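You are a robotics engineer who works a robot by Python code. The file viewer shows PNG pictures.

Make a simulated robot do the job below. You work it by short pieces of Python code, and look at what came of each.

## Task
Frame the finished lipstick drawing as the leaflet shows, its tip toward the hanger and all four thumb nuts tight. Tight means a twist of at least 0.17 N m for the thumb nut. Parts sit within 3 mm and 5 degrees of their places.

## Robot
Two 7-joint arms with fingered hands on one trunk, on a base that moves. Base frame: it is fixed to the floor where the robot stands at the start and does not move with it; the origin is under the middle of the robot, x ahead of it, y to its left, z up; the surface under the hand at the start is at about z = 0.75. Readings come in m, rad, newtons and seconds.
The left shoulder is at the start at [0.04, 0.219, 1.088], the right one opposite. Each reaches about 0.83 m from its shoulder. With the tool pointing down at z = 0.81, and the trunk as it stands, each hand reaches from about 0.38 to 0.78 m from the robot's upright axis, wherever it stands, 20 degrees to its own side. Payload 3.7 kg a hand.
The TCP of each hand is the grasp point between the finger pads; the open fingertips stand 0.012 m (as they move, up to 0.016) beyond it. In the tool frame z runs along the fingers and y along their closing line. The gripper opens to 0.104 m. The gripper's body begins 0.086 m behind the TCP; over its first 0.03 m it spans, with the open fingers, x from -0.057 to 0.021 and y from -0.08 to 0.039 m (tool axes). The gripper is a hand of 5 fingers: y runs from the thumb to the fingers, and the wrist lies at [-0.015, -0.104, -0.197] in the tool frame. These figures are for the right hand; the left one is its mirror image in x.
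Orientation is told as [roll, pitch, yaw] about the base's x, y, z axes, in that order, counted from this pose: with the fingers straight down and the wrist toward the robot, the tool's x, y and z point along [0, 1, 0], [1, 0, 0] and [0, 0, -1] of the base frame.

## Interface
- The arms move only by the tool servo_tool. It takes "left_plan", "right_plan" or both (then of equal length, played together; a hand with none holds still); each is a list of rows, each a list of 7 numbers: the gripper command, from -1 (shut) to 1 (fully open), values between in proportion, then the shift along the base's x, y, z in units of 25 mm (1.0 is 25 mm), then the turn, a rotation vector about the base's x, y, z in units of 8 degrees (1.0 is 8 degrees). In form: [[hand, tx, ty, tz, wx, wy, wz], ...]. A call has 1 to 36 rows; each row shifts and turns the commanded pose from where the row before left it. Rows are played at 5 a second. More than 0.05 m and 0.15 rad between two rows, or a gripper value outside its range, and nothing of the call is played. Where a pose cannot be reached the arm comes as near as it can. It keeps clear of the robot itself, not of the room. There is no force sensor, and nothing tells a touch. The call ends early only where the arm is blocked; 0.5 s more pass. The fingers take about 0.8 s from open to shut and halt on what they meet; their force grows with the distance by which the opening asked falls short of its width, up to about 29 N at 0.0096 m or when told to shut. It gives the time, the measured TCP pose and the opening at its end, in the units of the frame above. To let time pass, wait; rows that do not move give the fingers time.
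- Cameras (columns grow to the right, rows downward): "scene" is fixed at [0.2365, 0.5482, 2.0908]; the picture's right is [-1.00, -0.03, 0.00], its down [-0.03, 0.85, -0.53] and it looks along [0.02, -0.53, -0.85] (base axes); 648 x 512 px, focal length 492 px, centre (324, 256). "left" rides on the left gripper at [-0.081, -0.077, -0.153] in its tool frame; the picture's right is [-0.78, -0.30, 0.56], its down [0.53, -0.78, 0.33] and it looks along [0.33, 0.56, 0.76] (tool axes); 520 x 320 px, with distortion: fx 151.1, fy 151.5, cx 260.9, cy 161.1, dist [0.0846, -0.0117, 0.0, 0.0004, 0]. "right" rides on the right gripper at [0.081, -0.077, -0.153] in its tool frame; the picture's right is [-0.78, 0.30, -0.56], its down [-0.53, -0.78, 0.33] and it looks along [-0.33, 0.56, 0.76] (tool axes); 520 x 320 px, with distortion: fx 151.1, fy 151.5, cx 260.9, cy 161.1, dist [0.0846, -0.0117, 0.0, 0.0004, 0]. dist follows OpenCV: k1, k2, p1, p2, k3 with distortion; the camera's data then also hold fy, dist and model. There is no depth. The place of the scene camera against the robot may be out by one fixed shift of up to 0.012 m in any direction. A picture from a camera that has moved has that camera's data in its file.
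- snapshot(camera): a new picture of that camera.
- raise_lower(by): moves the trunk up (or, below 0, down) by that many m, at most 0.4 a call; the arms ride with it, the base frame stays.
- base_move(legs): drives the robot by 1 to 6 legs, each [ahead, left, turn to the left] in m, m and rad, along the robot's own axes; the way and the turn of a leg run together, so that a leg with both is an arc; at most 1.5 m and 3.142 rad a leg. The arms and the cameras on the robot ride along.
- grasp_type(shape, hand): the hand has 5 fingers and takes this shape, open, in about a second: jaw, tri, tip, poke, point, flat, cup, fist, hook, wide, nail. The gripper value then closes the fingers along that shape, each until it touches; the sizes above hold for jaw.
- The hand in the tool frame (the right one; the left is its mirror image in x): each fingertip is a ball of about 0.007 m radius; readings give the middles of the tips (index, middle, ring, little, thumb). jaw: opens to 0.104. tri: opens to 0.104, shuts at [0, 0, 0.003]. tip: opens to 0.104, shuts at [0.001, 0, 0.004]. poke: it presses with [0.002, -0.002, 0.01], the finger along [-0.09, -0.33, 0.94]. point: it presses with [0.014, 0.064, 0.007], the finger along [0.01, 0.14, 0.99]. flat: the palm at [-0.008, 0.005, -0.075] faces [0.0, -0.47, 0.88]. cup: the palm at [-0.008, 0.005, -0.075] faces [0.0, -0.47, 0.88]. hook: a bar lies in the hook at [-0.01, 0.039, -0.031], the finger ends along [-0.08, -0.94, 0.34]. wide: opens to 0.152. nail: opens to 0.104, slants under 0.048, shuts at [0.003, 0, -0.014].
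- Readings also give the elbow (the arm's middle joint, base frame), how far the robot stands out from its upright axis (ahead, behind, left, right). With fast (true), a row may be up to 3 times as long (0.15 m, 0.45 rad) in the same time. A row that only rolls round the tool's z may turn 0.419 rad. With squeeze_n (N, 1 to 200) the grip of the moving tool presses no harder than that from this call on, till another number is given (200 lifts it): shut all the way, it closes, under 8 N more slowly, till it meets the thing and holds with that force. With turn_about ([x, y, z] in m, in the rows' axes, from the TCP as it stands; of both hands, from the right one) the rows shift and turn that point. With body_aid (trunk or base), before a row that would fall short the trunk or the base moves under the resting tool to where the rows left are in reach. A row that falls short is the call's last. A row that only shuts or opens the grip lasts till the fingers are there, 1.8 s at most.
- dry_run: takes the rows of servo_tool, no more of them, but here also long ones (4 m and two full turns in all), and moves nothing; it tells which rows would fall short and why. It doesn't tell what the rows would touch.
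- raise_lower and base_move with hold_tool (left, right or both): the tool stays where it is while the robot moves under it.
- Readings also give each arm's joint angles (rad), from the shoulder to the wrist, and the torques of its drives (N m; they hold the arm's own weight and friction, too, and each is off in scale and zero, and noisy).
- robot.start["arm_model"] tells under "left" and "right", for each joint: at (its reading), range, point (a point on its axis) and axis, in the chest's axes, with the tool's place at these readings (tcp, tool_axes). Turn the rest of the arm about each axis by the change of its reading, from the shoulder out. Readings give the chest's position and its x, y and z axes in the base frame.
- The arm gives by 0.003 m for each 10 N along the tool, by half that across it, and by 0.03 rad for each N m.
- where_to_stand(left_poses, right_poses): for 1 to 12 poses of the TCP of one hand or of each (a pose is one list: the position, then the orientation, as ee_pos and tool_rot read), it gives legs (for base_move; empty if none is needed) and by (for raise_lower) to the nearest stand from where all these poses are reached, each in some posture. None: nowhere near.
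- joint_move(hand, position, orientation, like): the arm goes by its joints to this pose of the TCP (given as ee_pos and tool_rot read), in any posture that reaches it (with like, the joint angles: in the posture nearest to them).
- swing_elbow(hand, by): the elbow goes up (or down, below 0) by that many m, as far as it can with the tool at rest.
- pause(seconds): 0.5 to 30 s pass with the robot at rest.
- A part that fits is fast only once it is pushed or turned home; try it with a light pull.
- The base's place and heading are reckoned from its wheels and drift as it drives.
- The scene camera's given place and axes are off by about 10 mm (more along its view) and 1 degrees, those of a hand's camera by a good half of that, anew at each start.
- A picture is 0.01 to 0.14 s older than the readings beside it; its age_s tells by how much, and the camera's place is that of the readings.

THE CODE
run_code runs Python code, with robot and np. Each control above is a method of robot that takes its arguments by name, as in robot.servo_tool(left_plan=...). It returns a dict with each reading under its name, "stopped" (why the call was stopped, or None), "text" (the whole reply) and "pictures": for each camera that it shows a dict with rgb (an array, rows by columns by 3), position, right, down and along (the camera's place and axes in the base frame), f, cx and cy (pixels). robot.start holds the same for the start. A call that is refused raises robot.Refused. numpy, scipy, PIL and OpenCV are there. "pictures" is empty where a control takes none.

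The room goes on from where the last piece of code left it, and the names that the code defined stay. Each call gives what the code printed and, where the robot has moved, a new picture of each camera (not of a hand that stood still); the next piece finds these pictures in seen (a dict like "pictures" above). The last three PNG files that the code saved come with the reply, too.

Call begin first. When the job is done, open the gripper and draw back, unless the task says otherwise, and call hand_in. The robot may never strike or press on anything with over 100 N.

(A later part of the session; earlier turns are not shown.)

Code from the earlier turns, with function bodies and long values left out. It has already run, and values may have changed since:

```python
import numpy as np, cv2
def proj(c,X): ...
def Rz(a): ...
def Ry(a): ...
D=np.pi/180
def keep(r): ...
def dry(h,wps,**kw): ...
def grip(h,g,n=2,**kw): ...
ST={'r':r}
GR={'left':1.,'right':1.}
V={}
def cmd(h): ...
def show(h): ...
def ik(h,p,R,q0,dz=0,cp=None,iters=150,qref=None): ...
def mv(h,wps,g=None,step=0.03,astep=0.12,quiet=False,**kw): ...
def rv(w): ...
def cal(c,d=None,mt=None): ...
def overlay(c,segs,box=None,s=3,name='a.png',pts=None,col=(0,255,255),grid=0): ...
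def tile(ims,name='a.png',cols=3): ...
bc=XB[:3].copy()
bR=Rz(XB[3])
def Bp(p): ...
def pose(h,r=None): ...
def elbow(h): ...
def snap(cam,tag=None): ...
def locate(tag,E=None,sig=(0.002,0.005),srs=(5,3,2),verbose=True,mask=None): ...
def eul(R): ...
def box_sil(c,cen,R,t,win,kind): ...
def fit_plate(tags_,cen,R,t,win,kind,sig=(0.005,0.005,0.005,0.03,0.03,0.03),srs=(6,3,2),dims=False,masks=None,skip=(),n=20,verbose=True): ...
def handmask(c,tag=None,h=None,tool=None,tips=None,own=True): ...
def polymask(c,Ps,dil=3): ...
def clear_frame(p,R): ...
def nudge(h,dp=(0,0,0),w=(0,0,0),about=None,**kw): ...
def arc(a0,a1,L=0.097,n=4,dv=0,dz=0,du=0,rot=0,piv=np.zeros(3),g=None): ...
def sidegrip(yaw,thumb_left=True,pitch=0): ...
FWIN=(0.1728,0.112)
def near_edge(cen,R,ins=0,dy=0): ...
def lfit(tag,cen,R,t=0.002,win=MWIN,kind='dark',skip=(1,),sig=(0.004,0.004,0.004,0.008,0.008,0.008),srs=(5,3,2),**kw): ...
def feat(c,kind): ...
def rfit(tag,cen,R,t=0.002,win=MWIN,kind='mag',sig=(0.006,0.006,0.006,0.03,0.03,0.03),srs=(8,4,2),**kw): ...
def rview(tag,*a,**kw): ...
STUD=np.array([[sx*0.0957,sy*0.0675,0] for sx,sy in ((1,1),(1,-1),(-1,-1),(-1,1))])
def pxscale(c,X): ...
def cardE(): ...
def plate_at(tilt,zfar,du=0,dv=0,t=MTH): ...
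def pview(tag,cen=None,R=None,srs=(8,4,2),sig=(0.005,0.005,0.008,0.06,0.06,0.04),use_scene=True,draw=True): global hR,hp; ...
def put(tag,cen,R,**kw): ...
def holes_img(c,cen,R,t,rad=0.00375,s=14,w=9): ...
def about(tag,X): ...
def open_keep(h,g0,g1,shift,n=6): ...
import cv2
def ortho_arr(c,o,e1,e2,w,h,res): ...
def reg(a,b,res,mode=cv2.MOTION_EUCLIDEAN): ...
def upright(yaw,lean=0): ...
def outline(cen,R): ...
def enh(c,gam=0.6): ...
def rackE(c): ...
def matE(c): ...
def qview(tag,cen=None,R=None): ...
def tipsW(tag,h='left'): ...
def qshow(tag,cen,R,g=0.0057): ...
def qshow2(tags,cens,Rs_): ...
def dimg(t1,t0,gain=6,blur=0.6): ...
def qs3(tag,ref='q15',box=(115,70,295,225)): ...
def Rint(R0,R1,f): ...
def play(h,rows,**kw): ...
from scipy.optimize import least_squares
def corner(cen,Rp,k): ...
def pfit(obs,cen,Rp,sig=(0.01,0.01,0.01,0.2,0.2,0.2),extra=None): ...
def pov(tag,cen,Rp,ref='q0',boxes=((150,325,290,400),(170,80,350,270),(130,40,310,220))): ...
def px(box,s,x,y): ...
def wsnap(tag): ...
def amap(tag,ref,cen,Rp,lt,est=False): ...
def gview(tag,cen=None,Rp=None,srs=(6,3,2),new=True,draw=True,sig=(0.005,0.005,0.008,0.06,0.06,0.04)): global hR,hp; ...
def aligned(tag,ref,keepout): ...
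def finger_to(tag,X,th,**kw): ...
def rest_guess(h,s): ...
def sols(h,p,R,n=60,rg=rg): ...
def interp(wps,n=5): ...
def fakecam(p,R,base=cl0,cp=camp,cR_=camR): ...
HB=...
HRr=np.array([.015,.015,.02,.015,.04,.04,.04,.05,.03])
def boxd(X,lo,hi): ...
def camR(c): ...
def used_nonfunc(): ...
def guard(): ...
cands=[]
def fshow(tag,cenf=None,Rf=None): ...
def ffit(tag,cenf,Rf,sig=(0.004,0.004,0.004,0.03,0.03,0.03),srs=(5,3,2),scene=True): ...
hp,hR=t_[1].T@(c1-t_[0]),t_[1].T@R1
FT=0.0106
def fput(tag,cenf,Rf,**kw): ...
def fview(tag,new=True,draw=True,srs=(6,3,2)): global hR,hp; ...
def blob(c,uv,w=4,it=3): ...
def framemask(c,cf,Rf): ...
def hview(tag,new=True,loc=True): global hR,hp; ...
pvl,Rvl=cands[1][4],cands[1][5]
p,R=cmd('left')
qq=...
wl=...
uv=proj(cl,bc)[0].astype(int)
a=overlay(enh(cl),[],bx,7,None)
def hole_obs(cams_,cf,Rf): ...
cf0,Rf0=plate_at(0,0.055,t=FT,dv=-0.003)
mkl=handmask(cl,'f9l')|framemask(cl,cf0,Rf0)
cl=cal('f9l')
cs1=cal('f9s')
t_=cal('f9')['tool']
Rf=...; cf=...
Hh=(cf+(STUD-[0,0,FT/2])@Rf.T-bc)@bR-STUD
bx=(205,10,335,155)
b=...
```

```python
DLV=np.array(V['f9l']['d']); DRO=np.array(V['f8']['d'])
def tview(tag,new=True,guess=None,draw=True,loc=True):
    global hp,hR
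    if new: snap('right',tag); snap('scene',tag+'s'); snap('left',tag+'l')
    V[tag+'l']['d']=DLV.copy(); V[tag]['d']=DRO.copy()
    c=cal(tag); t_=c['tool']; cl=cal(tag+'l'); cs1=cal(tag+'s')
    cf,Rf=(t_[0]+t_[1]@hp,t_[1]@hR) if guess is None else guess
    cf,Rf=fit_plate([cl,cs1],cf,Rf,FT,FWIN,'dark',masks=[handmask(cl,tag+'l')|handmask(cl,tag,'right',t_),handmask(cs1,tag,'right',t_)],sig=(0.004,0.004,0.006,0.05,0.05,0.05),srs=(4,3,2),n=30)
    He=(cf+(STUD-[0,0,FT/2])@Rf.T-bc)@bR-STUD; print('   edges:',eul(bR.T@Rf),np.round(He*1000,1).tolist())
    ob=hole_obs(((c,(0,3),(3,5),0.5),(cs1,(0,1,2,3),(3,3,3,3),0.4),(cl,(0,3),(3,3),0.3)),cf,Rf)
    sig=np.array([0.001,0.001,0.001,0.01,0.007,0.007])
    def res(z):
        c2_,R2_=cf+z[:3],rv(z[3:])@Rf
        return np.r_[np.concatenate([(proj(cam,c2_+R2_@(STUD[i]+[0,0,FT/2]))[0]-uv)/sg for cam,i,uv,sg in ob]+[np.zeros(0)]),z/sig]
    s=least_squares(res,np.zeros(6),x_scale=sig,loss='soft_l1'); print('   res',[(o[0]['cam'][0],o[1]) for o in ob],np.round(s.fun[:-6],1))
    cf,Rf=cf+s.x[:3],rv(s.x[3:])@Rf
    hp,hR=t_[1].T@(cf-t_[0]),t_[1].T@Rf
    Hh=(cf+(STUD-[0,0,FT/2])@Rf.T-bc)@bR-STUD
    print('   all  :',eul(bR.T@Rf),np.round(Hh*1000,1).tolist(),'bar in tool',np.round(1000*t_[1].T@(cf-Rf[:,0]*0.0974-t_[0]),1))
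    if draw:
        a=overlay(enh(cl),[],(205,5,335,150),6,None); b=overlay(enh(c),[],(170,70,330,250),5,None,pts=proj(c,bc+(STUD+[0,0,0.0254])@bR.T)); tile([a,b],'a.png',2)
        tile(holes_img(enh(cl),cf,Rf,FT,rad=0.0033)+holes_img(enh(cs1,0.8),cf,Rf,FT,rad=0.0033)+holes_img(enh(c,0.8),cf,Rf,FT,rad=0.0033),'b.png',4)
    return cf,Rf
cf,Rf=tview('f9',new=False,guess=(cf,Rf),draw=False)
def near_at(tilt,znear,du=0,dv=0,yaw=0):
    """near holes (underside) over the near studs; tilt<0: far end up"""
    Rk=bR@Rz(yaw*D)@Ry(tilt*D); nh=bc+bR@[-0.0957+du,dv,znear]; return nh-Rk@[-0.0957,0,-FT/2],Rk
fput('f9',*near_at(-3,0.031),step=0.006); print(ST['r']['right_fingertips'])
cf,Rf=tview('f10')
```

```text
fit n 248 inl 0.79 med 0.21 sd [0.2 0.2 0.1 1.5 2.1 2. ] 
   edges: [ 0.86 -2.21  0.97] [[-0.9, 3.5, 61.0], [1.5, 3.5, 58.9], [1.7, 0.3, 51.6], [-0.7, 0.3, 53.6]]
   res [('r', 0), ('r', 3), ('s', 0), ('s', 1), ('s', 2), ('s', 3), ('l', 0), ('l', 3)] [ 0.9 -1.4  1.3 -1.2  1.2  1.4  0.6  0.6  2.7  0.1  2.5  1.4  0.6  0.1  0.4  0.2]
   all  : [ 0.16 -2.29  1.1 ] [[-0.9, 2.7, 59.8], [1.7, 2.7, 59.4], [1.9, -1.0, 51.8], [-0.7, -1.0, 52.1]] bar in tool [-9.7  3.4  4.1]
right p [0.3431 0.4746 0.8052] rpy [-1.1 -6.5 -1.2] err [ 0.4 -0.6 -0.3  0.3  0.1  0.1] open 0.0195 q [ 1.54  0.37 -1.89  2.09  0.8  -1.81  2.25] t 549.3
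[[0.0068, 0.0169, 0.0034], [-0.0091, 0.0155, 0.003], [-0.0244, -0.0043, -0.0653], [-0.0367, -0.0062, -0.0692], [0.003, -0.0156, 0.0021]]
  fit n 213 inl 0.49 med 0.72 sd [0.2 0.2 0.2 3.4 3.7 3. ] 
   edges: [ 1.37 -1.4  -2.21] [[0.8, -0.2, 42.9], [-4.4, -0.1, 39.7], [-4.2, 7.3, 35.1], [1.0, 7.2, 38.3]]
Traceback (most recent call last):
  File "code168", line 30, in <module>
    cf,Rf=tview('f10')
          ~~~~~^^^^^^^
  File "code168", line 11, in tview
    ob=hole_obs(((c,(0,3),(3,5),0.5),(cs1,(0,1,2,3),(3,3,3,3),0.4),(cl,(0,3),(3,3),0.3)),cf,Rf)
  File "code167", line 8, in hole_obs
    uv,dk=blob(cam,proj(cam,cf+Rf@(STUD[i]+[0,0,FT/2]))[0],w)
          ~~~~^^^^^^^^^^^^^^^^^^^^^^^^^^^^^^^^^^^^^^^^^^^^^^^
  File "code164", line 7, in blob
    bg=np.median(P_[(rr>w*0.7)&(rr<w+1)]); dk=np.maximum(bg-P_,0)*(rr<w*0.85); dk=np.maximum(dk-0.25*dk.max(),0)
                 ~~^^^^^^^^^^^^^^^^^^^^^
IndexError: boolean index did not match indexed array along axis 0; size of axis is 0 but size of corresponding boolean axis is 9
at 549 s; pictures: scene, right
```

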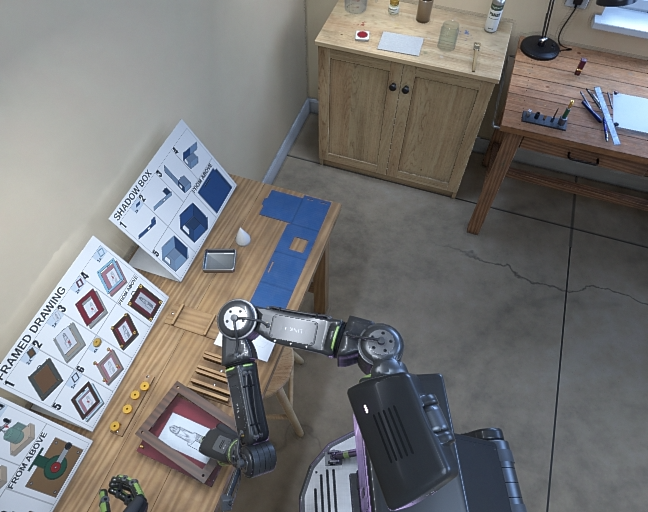

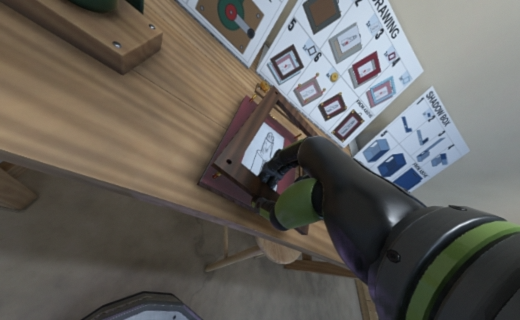

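```python
def blob(c,uv,w=4,it=3):
    g=c['rgb'].astype(float).mean(2); uv=np.array(uv,float)
    for _ in range(it):
        i,j=int(round(uv[1])),int(round(uv[0])); P_=g[i-w-1:i+w+2,j-w-1:j+w+2]
        yy,xx=np.mgrid[i-w-1:i+w+2,j-w-1:j+w+2]; rr=np.hypot(xx-uv[0],yy-uv[1])
        bg=np.median(P_[(rr>w*0.7)&(rr<w+1)]); dk=np.maximum(bg-P_,0)*(rr<w*0.85); dk=np.maximum(dk-0.25*dk.max(),0)
        if dk.sum()<1e-6: return uv,0
        uv=np.array([(dk*xx).sum(),(dk*yy).sum()])/dk.sum()
    return uv,dk.max()
def fsearch(tag):
    V[tag+'l']['d']=DLV.copy(); V[tag]['d']=DRO.copy()
    c=cal(tag); t_=c['tool']; cl=cal(tag+'l'); cs1=cal(tag+'s'); cf,Rf=t_[0]+t_[1]@hp,t_[1]@hR; piv=cf-Rf[:,0]*0.0974
    mks=[handmask(cl,tag+'l')|handmask(cl,tag,'right',t_),handmask(cs1,tag,'right',t_),handmask(c,tag)]
    G=[cv2.GaussianBlur(x_['rgb'].astype(np.float32),(0,0),0.7) for x_ in (cl,cs1,c)]
    # centre lines of the bars must look like dark brown wood
    pts=np.array([[x_,s_*(0.068+o_),FT/2] for x_ in np.linspace(-0.09,0.1,14) for s_ in (1,-1) for o_ in (-0.008,0.008)]+[[0.097+o_,y_,FT/2] for y_ in np.linspace(-0.06,0.06,8) for o_ in (-0.007,0.007)])
    best=None
    for yw in np.arange(-14,14.1,1):
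        for pt in np.arange(-8,8.1,1):
            Q=Rz(yw*D)@Ry(pt*D); c2_,R2_=piv+Q@(cf-piv),Q@Rf; sc=0
            for cam,g,m in zip((cl,cs1,c),G,mks):
                uv=np.round(proj(cam,c2_+pts@R2_.T)).astype(int); uv[:,0]=np.clip(uv[:,0],0,g.shape[1]-1); uv[:,1]=np.clip(uv[:,1],0,g.shape[0]-1)
                col=g[uv[:,1],uv[:,0]]; ok=~m[uv[:,1],uv[:,0]]; s_=col.sum(1)+1
                good=(np.abs(col[:,0]/s_-0.385)<0.04)&(np.abs((col[:,1]-col[:,2])/s_-0.015)<0.03)&(s_<380)
                sc+=(good&ok).sum()/max(ok.sum(),1)
            if best is None or sc>best[0]: best=(sc,yw,pt,c2_,R2_)
    print('   search',np.round(best[:3],2)); return best[3],best[4]
cf,Rf=tview('f10',new=False,guess=fsearch('f10'))
overlay(enh(cal('f10s'),0.8),[e[2:4] for e in box_sil(cal('f10s'),cf,Rf,FT,FWIN,'')],(120,370,270,500),7,'c.png')
```

```text
search [ 2.64 -9.    2.  ]
  fit n 260 inl 0.67 med 0.45 sd [0.2 0.2 0.2 2.1 2.5 2.7] 
   edges: [ 0.18 -4.94 -7.95] [[4.3, -31.8, 40.8], [-14.3, -30.5, 40.4], [-11.8, -4.2, 23.9], [6.8, -5.5, 24.3]]
   res [('r', 0), ('r', 3), ('s', 0), ('s', 1), ('s', 3), ('l', 0), ('l', 3)] [-0.6 -0.5  0.6 -0.1  0.2 -0.5 -0.3 -0.3  1.5 -0.6 -0.6 -0.2  0.7 -0.8]
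   all  : [ 1.03 -3.72 -8.43] [[5.8, -28.8, 41.2], [-13.9, -27.4, 38.7], [-11.4, 0.6, 26.3], [8.2, -0.8, 28.8]] bar in tool [-10.3   2.    6.8]
at 549 s; pictures: a.png, b.png, c.png
```

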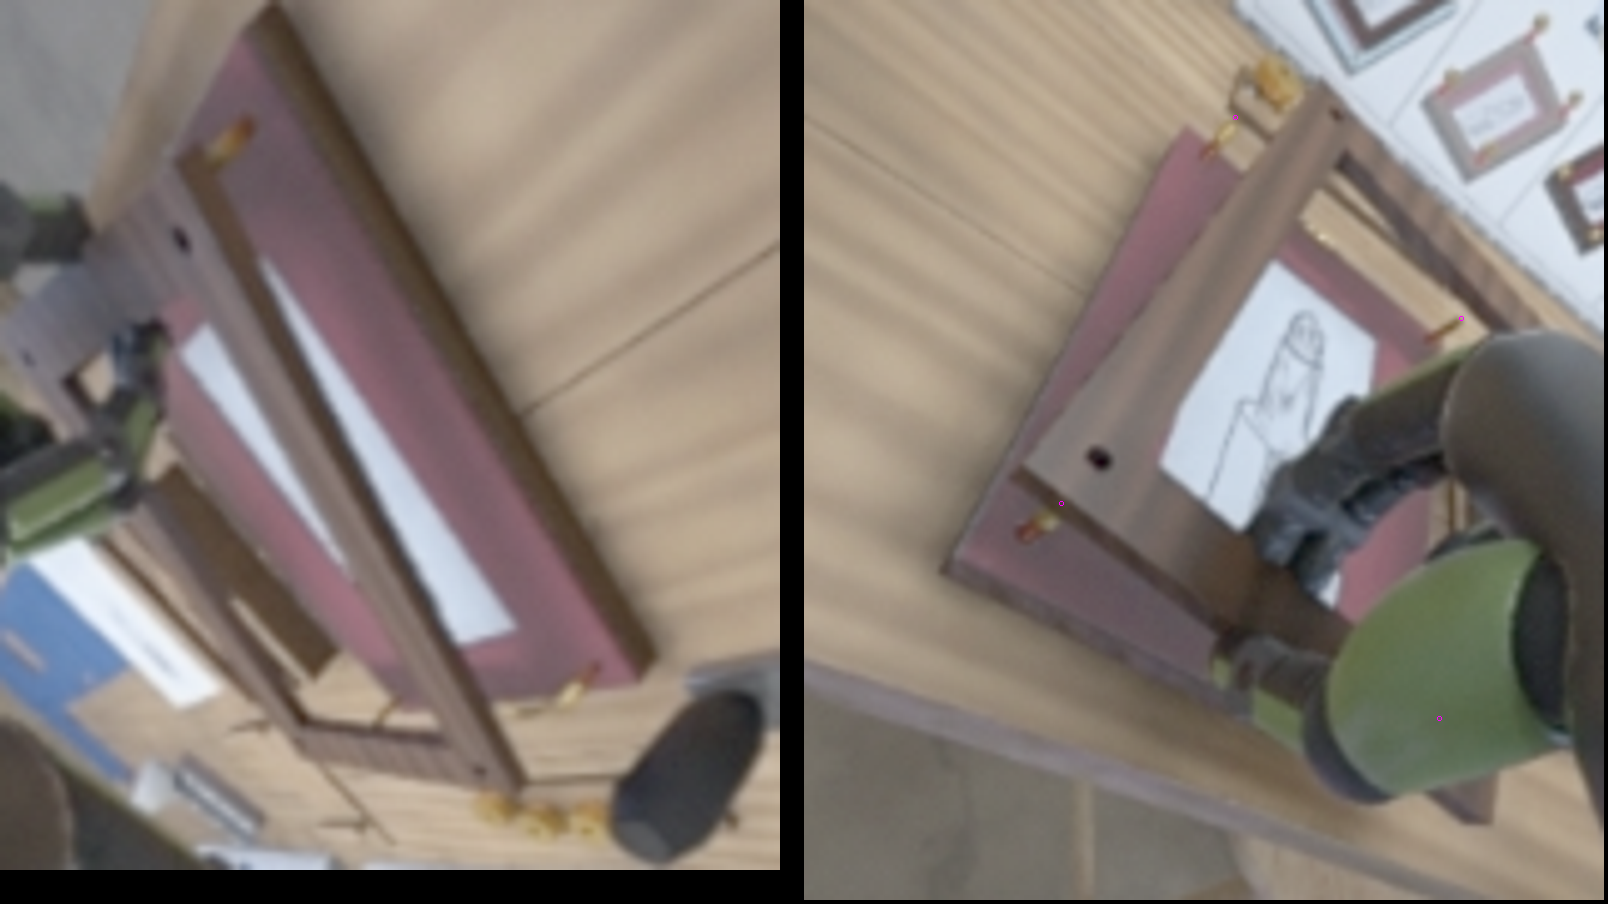

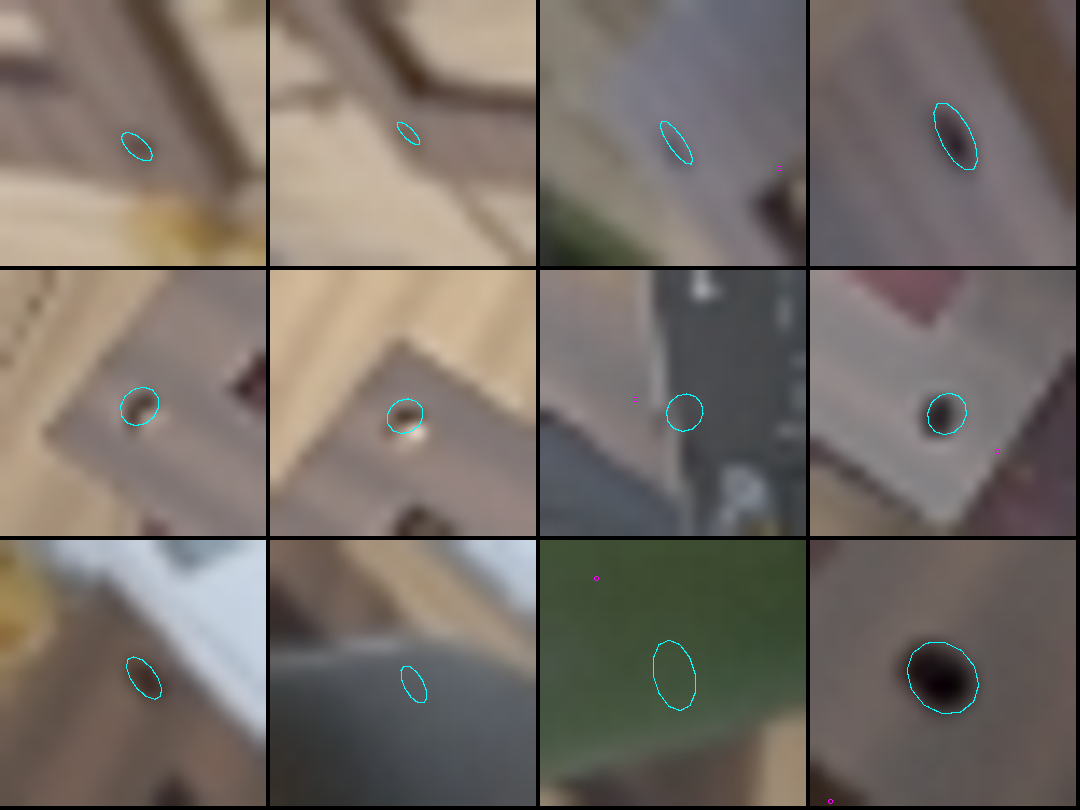

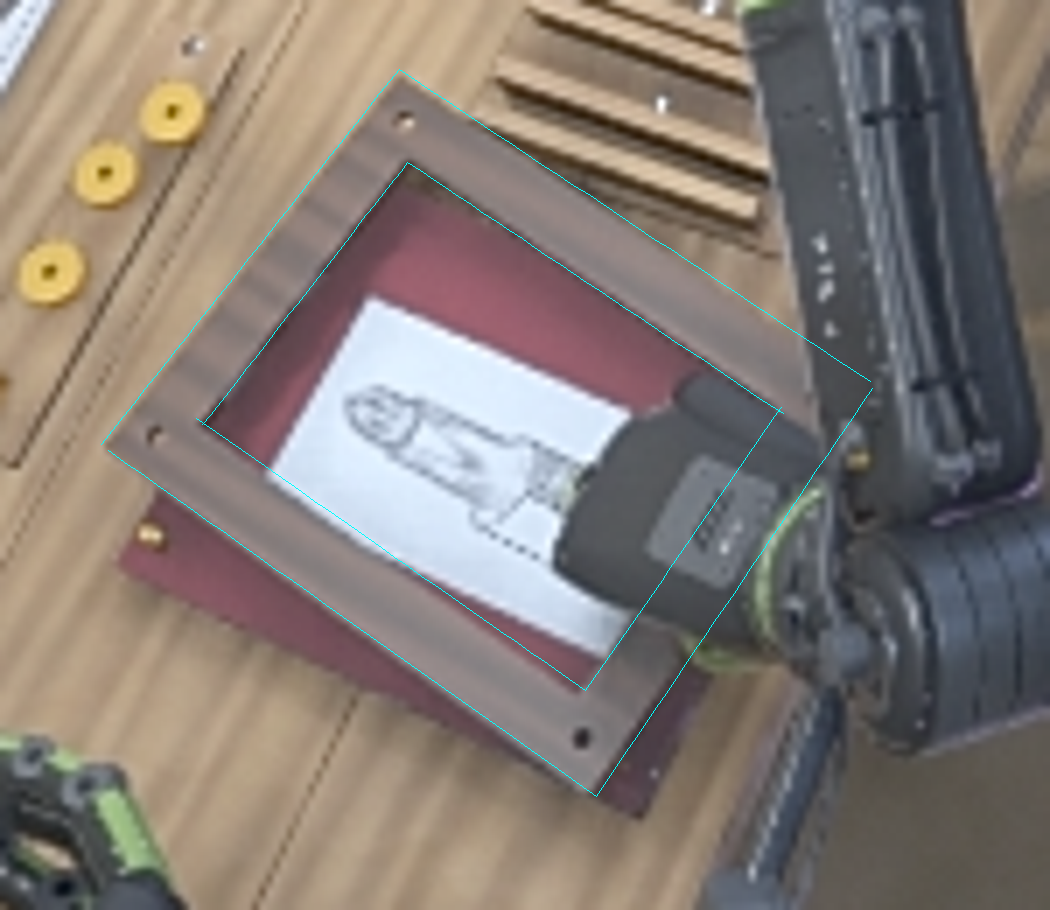

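```python
import inspect
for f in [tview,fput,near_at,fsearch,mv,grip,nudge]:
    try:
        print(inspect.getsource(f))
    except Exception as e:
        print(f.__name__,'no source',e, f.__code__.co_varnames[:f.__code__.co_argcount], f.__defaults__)
show('right') if 'show' in globals() else None
print(GR)
tview('f11')
```

```text
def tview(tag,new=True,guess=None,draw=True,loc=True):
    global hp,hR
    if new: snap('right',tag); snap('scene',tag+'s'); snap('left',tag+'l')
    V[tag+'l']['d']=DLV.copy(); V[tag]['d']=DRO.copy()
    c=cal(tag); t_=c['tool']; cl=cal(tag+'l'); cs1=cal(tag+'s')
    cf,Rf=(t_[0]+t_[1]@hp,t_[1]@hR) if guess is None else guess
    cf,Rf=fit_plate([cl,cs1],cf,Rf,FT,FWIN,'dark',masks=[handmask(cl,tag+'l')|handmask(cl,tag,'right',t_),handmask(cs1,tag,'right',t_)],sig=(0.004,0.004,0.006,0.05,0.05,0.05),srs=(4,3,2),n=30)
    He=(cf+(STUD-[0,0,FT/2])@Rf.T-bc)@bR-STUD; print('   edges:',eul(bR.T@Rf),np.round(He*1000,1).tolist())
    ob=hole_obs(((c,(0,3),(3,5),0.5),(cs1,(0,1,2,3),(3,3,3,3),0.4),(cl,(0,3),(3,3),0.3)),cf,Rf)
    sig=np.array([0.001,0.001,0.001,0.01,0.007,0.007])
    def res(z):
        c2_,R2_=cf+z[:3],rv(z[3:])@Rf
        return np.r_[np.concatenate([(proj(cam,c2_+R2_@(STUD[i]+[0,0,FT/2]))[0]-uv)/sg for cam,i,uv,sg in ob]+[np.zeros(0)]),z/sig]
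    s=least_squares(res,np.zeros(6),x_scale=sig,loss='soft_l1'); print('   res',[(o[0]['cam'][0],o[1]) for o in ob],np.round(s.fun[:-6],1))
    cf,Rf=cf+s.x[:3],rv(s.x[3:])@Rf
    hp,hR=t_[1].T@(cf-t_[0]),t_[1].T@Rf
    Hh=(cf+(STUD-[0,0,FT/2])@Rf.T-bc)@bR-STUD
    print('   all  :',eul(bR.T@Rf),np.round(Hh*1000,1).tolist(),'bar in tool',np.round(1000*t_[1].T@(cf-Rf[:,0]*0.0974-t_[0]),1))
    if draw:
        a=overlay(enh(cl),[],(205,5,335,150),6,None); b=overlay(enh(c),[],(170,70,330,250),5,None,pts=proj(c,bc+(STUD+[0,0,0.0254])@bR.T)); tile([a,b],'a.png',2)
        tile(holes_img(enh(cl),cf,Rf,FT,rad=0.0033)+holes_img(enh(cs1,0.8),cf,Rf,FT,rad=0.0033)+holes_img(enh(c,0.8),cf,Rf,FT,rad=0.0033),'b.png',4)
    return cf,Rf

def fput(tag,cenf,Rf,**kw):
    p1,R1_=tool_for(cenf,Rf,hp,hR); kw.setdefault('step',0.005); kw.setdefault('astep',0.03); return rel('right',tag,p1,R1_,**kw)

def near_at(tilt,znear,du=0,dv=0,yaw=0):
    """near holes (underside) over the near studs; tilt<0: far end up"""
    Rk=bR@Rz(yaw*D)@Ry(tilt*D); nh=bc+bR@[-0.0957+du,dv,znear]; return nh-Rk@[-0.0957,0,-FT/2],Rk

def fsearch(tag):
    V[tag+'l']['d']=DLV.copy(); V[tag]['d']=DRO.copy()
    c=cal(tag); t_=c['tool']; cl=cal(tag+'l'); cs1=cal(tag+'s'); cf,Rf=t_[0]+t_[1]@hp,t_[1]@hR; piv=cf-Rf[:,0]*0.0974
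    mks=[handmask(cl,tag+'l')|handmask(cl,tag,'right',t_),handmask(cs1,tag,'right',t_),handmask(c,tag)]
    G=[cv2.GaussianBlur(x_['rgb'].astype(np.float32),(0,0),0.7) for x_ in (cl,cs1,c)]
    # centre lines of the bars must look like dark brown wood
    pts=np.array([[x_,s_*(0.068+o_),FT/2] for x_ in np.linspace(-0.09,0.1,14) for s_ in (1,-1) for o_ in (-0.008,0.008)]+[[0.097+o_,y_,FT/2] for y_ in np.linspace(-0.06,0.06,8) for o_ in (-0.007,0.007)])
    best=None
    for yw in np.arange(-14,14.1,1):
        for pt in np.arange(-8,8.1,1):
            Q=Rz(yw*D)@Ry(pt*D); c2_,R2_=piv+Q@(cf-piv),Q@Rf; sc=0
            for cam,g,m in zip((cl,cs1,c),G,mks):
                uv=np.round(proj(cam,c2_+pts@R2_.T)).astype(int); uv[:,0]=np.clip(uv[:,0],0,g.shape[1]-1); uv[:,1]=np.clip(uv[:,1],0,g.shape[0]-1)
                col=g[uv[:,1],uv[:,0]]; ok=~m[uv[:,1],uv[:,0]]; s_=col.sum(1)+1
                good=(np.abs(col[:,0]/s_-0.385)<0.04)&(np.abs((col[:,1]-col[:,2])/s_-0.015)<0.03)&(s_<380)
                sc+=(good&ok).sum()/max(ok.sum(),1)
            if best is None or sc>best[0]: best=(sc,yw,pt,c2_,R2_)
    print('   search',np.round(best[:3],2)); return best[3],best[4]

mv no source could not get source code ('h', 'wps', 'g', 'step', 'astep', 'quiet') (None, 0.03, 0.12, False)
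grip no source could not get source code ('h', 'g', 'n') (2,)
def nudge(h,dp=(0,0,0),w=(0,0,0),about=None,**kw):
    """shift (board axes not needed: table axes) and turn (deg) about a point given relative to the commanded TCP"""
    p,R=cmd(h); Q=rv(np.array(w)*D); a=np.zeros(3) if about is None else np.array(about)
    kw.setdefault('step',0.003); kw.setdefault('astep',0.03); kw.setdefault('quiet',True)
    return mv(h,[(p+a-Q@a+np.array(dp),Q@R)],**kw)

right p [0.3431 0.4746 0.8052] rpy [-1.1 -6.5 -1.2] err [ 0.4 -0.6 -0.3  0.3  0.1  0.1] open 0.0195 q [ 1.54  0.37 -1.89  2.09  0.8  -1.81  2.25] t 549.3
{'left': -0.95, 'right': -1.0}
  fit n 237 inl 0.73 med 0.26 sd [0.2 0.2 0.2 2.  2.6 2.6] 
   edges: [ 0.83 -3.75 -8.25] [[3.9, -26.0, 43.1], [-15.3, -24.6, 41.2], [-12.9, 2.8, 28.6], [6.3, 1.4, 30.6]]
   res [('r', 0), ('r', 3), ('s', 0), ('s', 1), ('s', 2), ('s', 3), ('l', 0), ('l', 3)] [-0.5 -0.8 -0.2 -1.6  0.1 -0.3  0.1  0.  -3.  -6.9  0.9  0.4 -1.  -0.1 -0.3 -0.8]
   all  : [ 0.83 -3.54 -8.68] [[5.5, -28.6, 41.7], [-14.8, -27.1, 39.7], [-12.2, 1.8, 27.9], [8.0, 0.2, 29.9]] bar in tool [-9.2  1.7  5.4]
at 549 s; pictures: a.png, b.png
```

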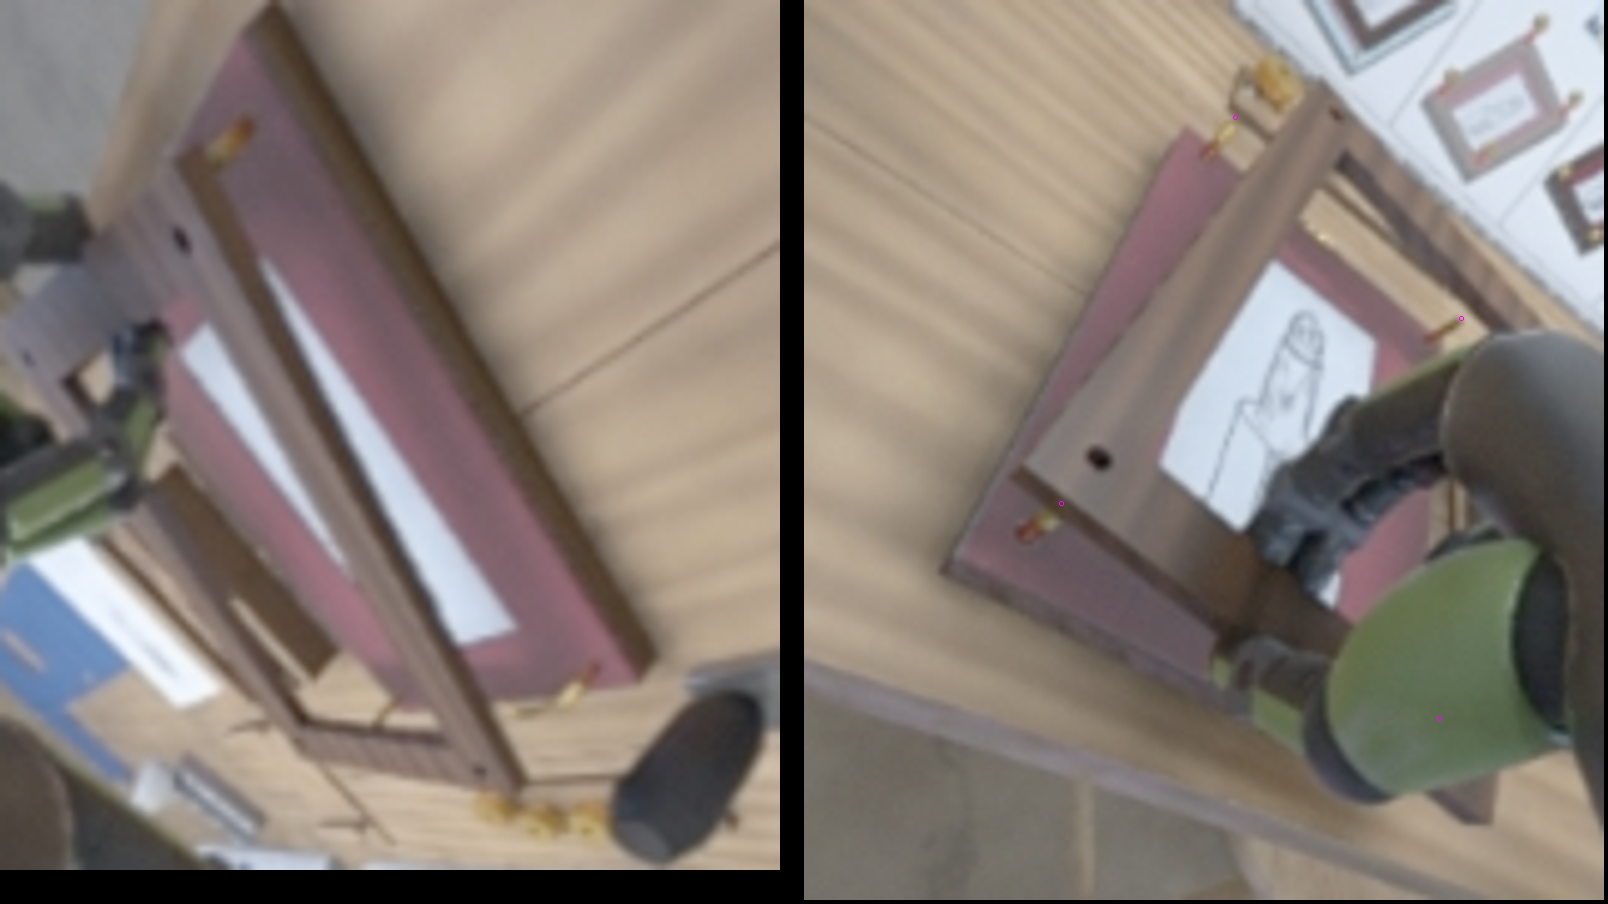

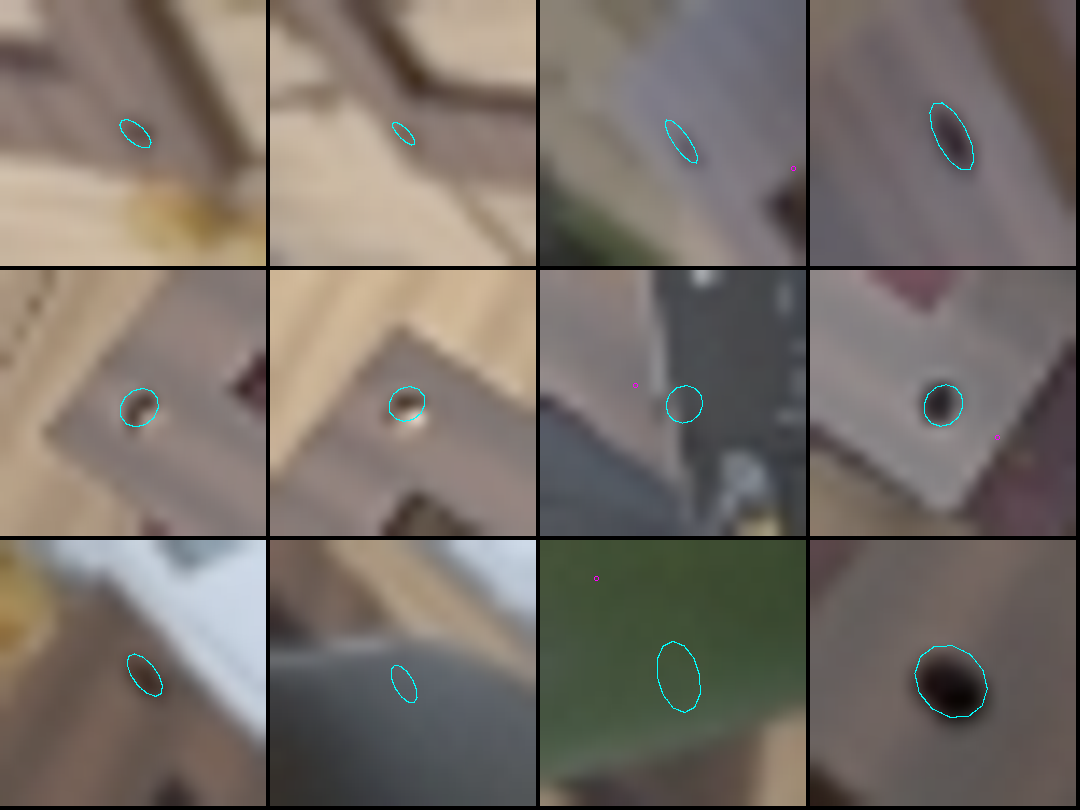

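```python
def ftips(h='right'):
    p,R=pose(h); F=np.array(ST['r'][h+'_fingertips']); return F
print(np.round(ftips()*1000,1))
nudge('right',(0,0,0.004))
fput('f11',*near_at(-3.5,0.033))
print(np.round(ftips()*1000,1))
tag='f12'; snap('right',tag); snap('scene',tag+'s'); snap('left',tag+'l'); cf,Rf=tview(tag,new=False,guess=fsearch(tag))
```

```text
[[  6.8  16.9   3.4]
 [ -9.1  15.5   3. ]
 [-24.4  -4.3 -65.3]
 [-36.7  -6.2 -69.2]
 [  3.  -15.6   2.1]]
right p [0.3442 0.4732 0.8106] rpy [-2.3 -6.2  7.5] err [ 0.8 -0.5  1.1 -0.1  0.2  0.1] open 0.019 q [ 1.59  0.42 -1.92  2.14  0.77 -1.71  2.13] t 551.7
[[  8.1  15.9   2.3]
 [ -9.3  17.8   2.6]
 [-24.4  -4.3 -65.3]
 [-36.7  -6.2 -69.2]
 [ -1.5 -15.7   2. ]]
   search [2.78 7.   1.  ]
  fit n 234 inl 0.72 med 0.30 sd [0.2 0.2 0.2 2.1 2.4 2. ] 
   edges: [-0.14 -3.76  7.09] [[-8.7, 21.3, 44.1], [7.9, 22.3, 44.4], [9.8, -1.3, 31.9], [-6.8, -2.3, 31.6]]
   res [('r', 0), ('r', 3), ('s', 0), ('s', 1), ('s', 2), ('s', 3), ('l', 0), ('l', 3)] [ 1.  -0.4  1.4 -1.  -0.1  0.7 -0.7 -0.3  1.8 -1.3  1.7  1.2  0.2  0.2  0.1 -1.9]
   all  : [-0.01 -2.72  6.85] [[-7.4, 20.2, 42.0], [8.7, 21.2, 42.0], [10.3, -1.6, 32.9], [-5.8, -2.6, 32.9]] bar in tool [-11.7   3.5   6.5]
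at 552 s; pictures: scene, right, a.png, b.png
```

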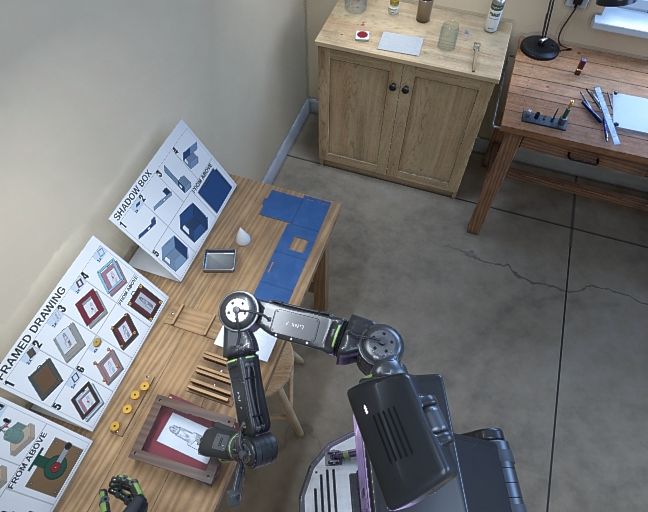

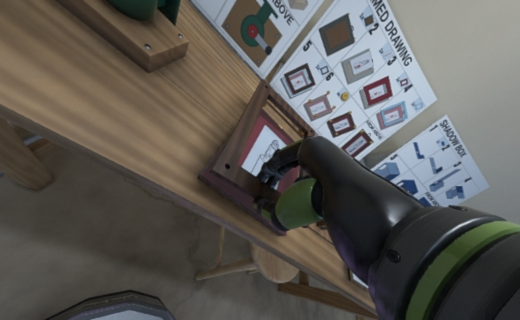

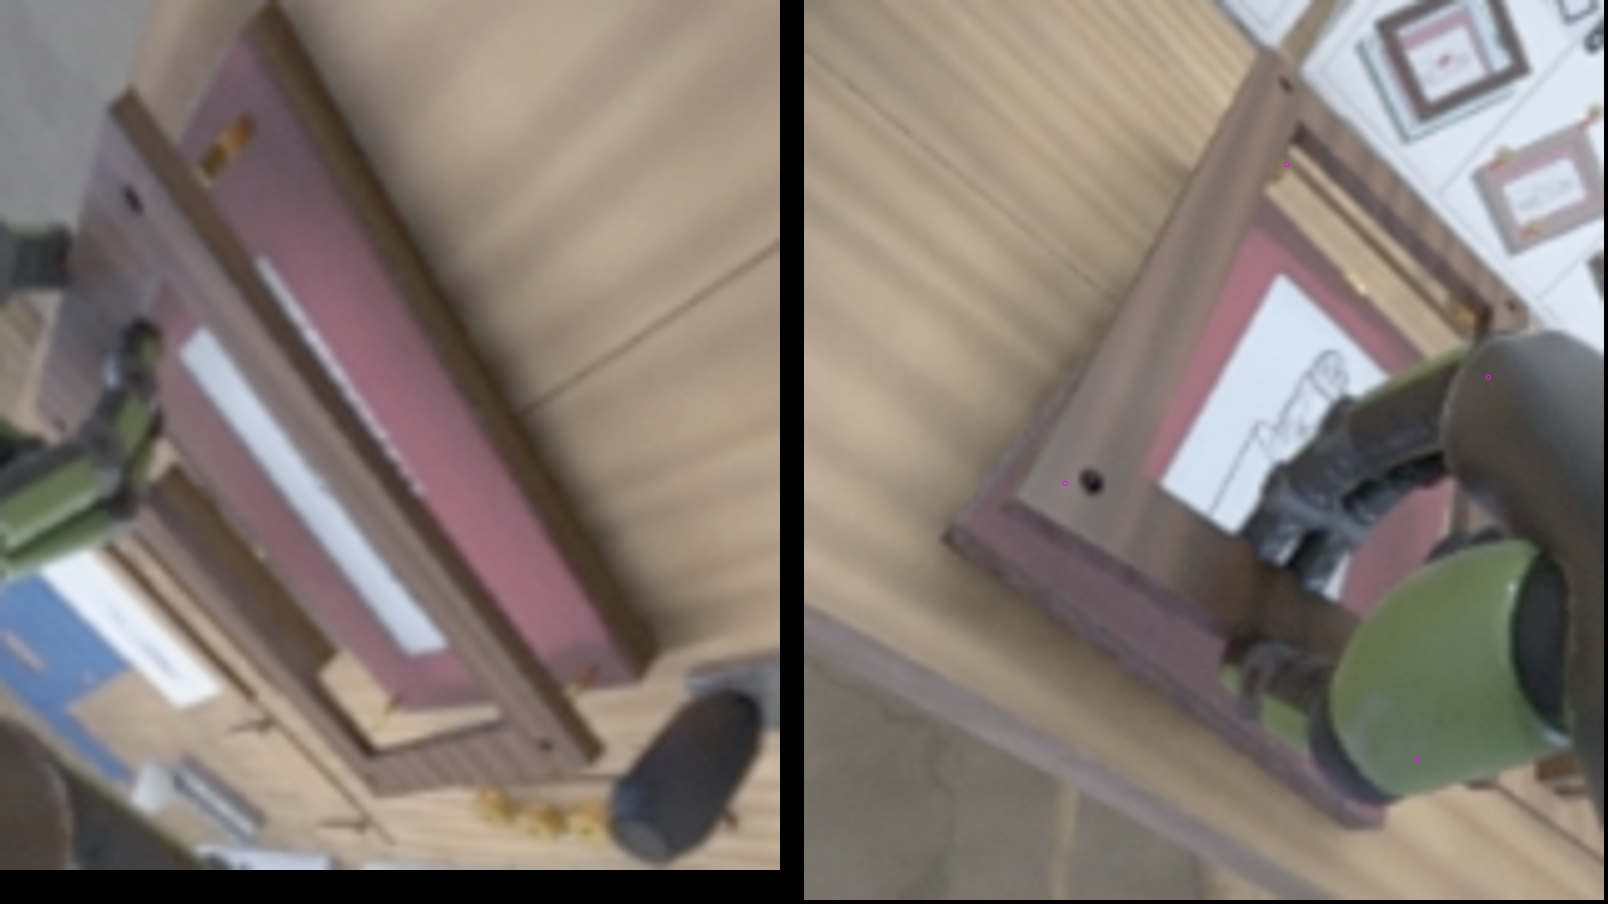

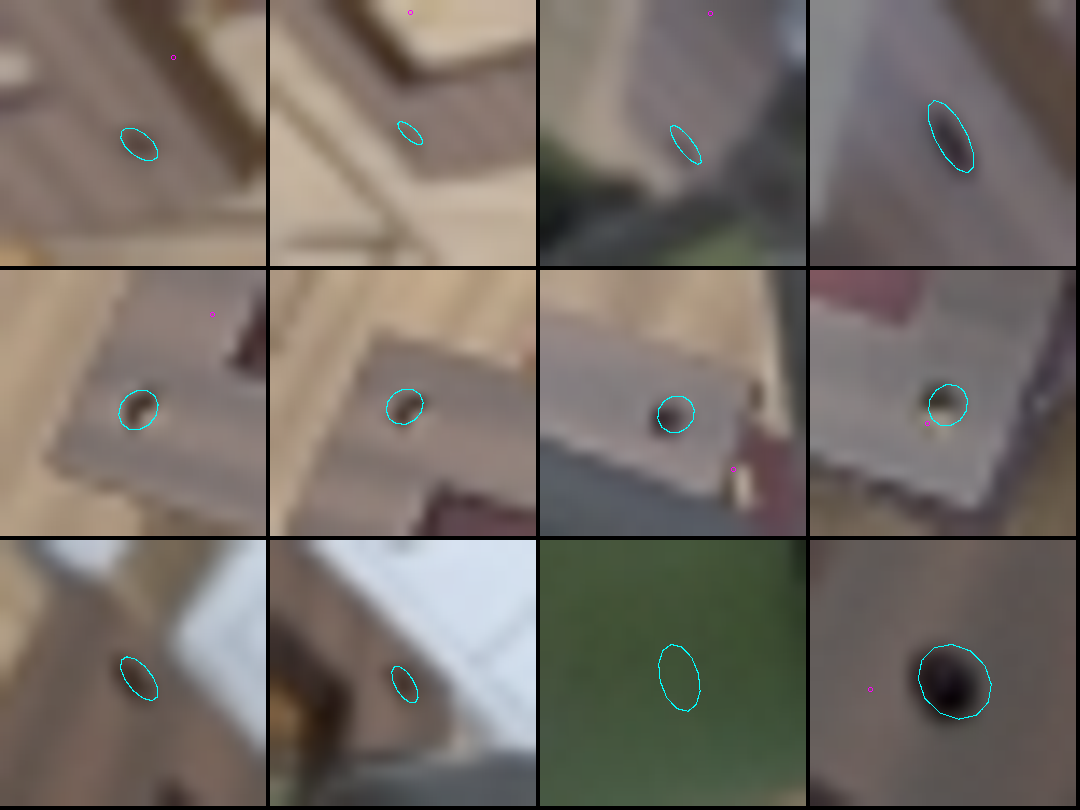

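```python
def quickyaw(tag):
    snap('right',tag); snap('scene',tag+'s'); snap('left',tag+'l')
    import io,contextlib
    with contextlib.redirect_stdout(io.StringIO()):
        cf,Rf=tview(tag,new=False,guess=fsearch(tag),draw=False)
    Hh=(cf+(STUD-[0,0,FT/2])@Rf.T-bc)@bR-STUD
    F=ftips()*1000
    print(tag,'t',round(ST['r']['time'],1) if 'time' in ST['r'] else '',eul(bR.T@Rf),np.round(Hh*1000,1).tolist(),'| tips',np.round(F[[0,1,4]],1).tolist())
    return cf,Rf
print(list(ST['r'].keys()))
for k in range(3):
    keep(robot.pause(seconds=0.7)); cf,Rf=quickyaw('f13_%d'%k)
```

```text
['stopped', 'text', 'time_s', 'left_ee_pos', 'left_tool_rot', 'left_opening', 'left_shape', 'left_fingertips', 'left_joint angles', 'left_joint torques', 'left_elbow', 'right_ee_pos', 'right_tool_rot', 'right_opening', 'right_shape', 'right_fingertips', 'right_joint angles', 'right_joint torques', 'right_elbow', "right joints allow a turn about the tool's z of", 'trunk travel left (down, up)', 'robot x, y, heading', 'stands out', 'chest position', 'chest axes', 'pictures']
f13_0 t  [-0.37 -2.46  7.22] [[-7.4, 20.8, 40.9], [9.5, 21.8, 41.7], [11.2, -2.2, 33.5], [-5.7, -3.3, 32.7]] | tips [[8.1, 15.9, 2.3], [-9.3, 17.8, 2.6], [-1.5, -15.7, 2.0]]
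f13_1 t  [-0.39 -2.47  7.2 ] [[-7.4, 20.7, 40.9], [9.5, 21.8, 41.8], [11.2, -2.2, 33.5], [-5.7, -3.3, 32.6]] | tips [[8.1, 15.9, 2.3], [-9.3, 17.8, 2.6], [-1.5, -15.7, 2.0]]
f13_2 t  [-0.42 -2.47  7.21] [[-7.4, 20.8, 40.8], [9.6, 21.8, 41.8], [11.2, -2.2, 33.6], [-5.7, -3.3, 32.6]] | tips [[8.1, 15.9, 2.3], [-9.3, 17.8, 2.6], [-1.5, -15.7, 2.0]]
at 554 s; pictures: scene
```

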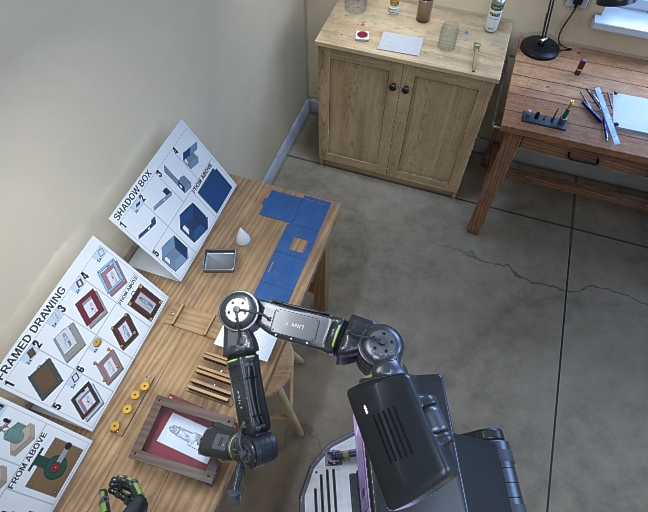

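```python
nudge('right',w=(0,0,-3.5),about=(0.003,-0.008,0),astep=0.008); cf,Rf=quickyaw('f14')
nudge('right',w=(0,0,-2),about=(0.003,-0.008,0),astep=0.008); cf,Rf=quickyaw('f15')
```

```text
f14 t  [-0.17 -2.62  3.5 ] [[-2.3, 9.4, 41.4], [5.9, 9.6, 41.8], [6.4, -2.0, 33.1], [-1.8, -2.3, 32.7]] | tips [[8.1, 15.9, 2.3], [-10.4, 16.6, 2.9], [-1.5, -15.7, 2.0]]
f15 t  [-0.67 -2.2   0.67] [[1.4, 1.3, 41.4], [2.9, 1.3, 42.9], [3.1, -1.0, 35.6], [1.6, -1.0, 34.0]] | tips [[8.1, 15.9, 2.3], [-10.4, 16.6, 2.9], [-1.5, -15.7, 2.0]]
at 557 s; pictures: scene, right
```

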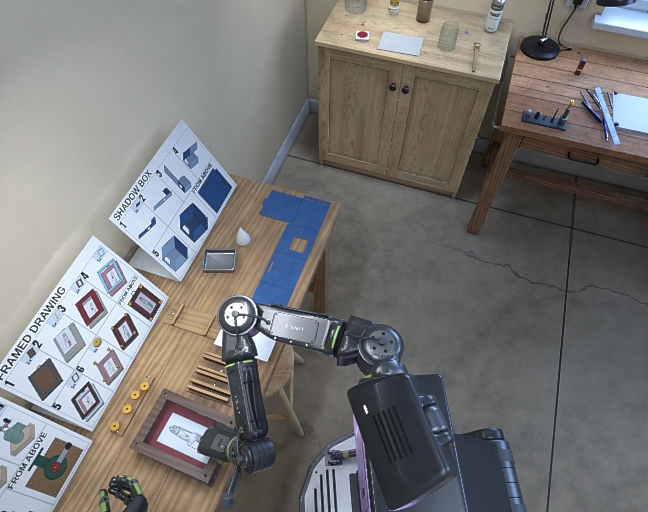

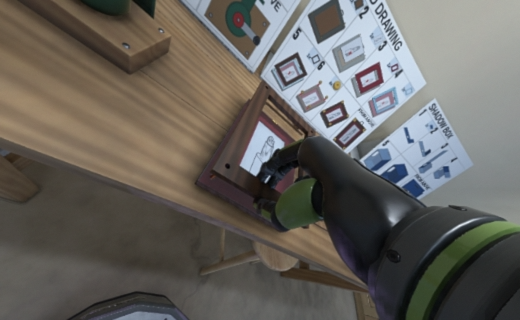

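```python
fput('f15',*near_at(-2.0,0.0285),step=0.0015,astep=0.006,quiet=True)
tag='f16'; cf,Rf=tview(tag)
```

```text
fit n 256 inl 0.66 med 0.26 sd [0.2 0.1 0.2 2.2 2.4 2. ] 
   edges: [-0.36 -2.09 -0.01] [[-1.6, 2.4, 39.4], [-1.6, 2.4, 40.2], [-1.5, 2.4, 33.2], [-1.4, 2.4, 32.4]]
   res [('r', 0), ('r', 3), ('s', 0), ('s', 1), ('s', 2), ('s', 3), ('l', 0), ('l', 3)] [ 1.4 -1.   2.1 -3.9  0.   0.5  0.  -0.2  1.2  0.1  0.6  1.5  0.2 -0.2 -0.1 -0.7]
   all  : [-0.94 -2.    0.12] [[-0.1, -0.7, 36.1], [0.1, -0.6, 38.3], [0.2, -1.1, 31.6], [-0.0, -1.1, 29.4]] bar in tool [-11.    3.9   2.2]
at 558 s; pictures: scene, right, a.png, b.png
```

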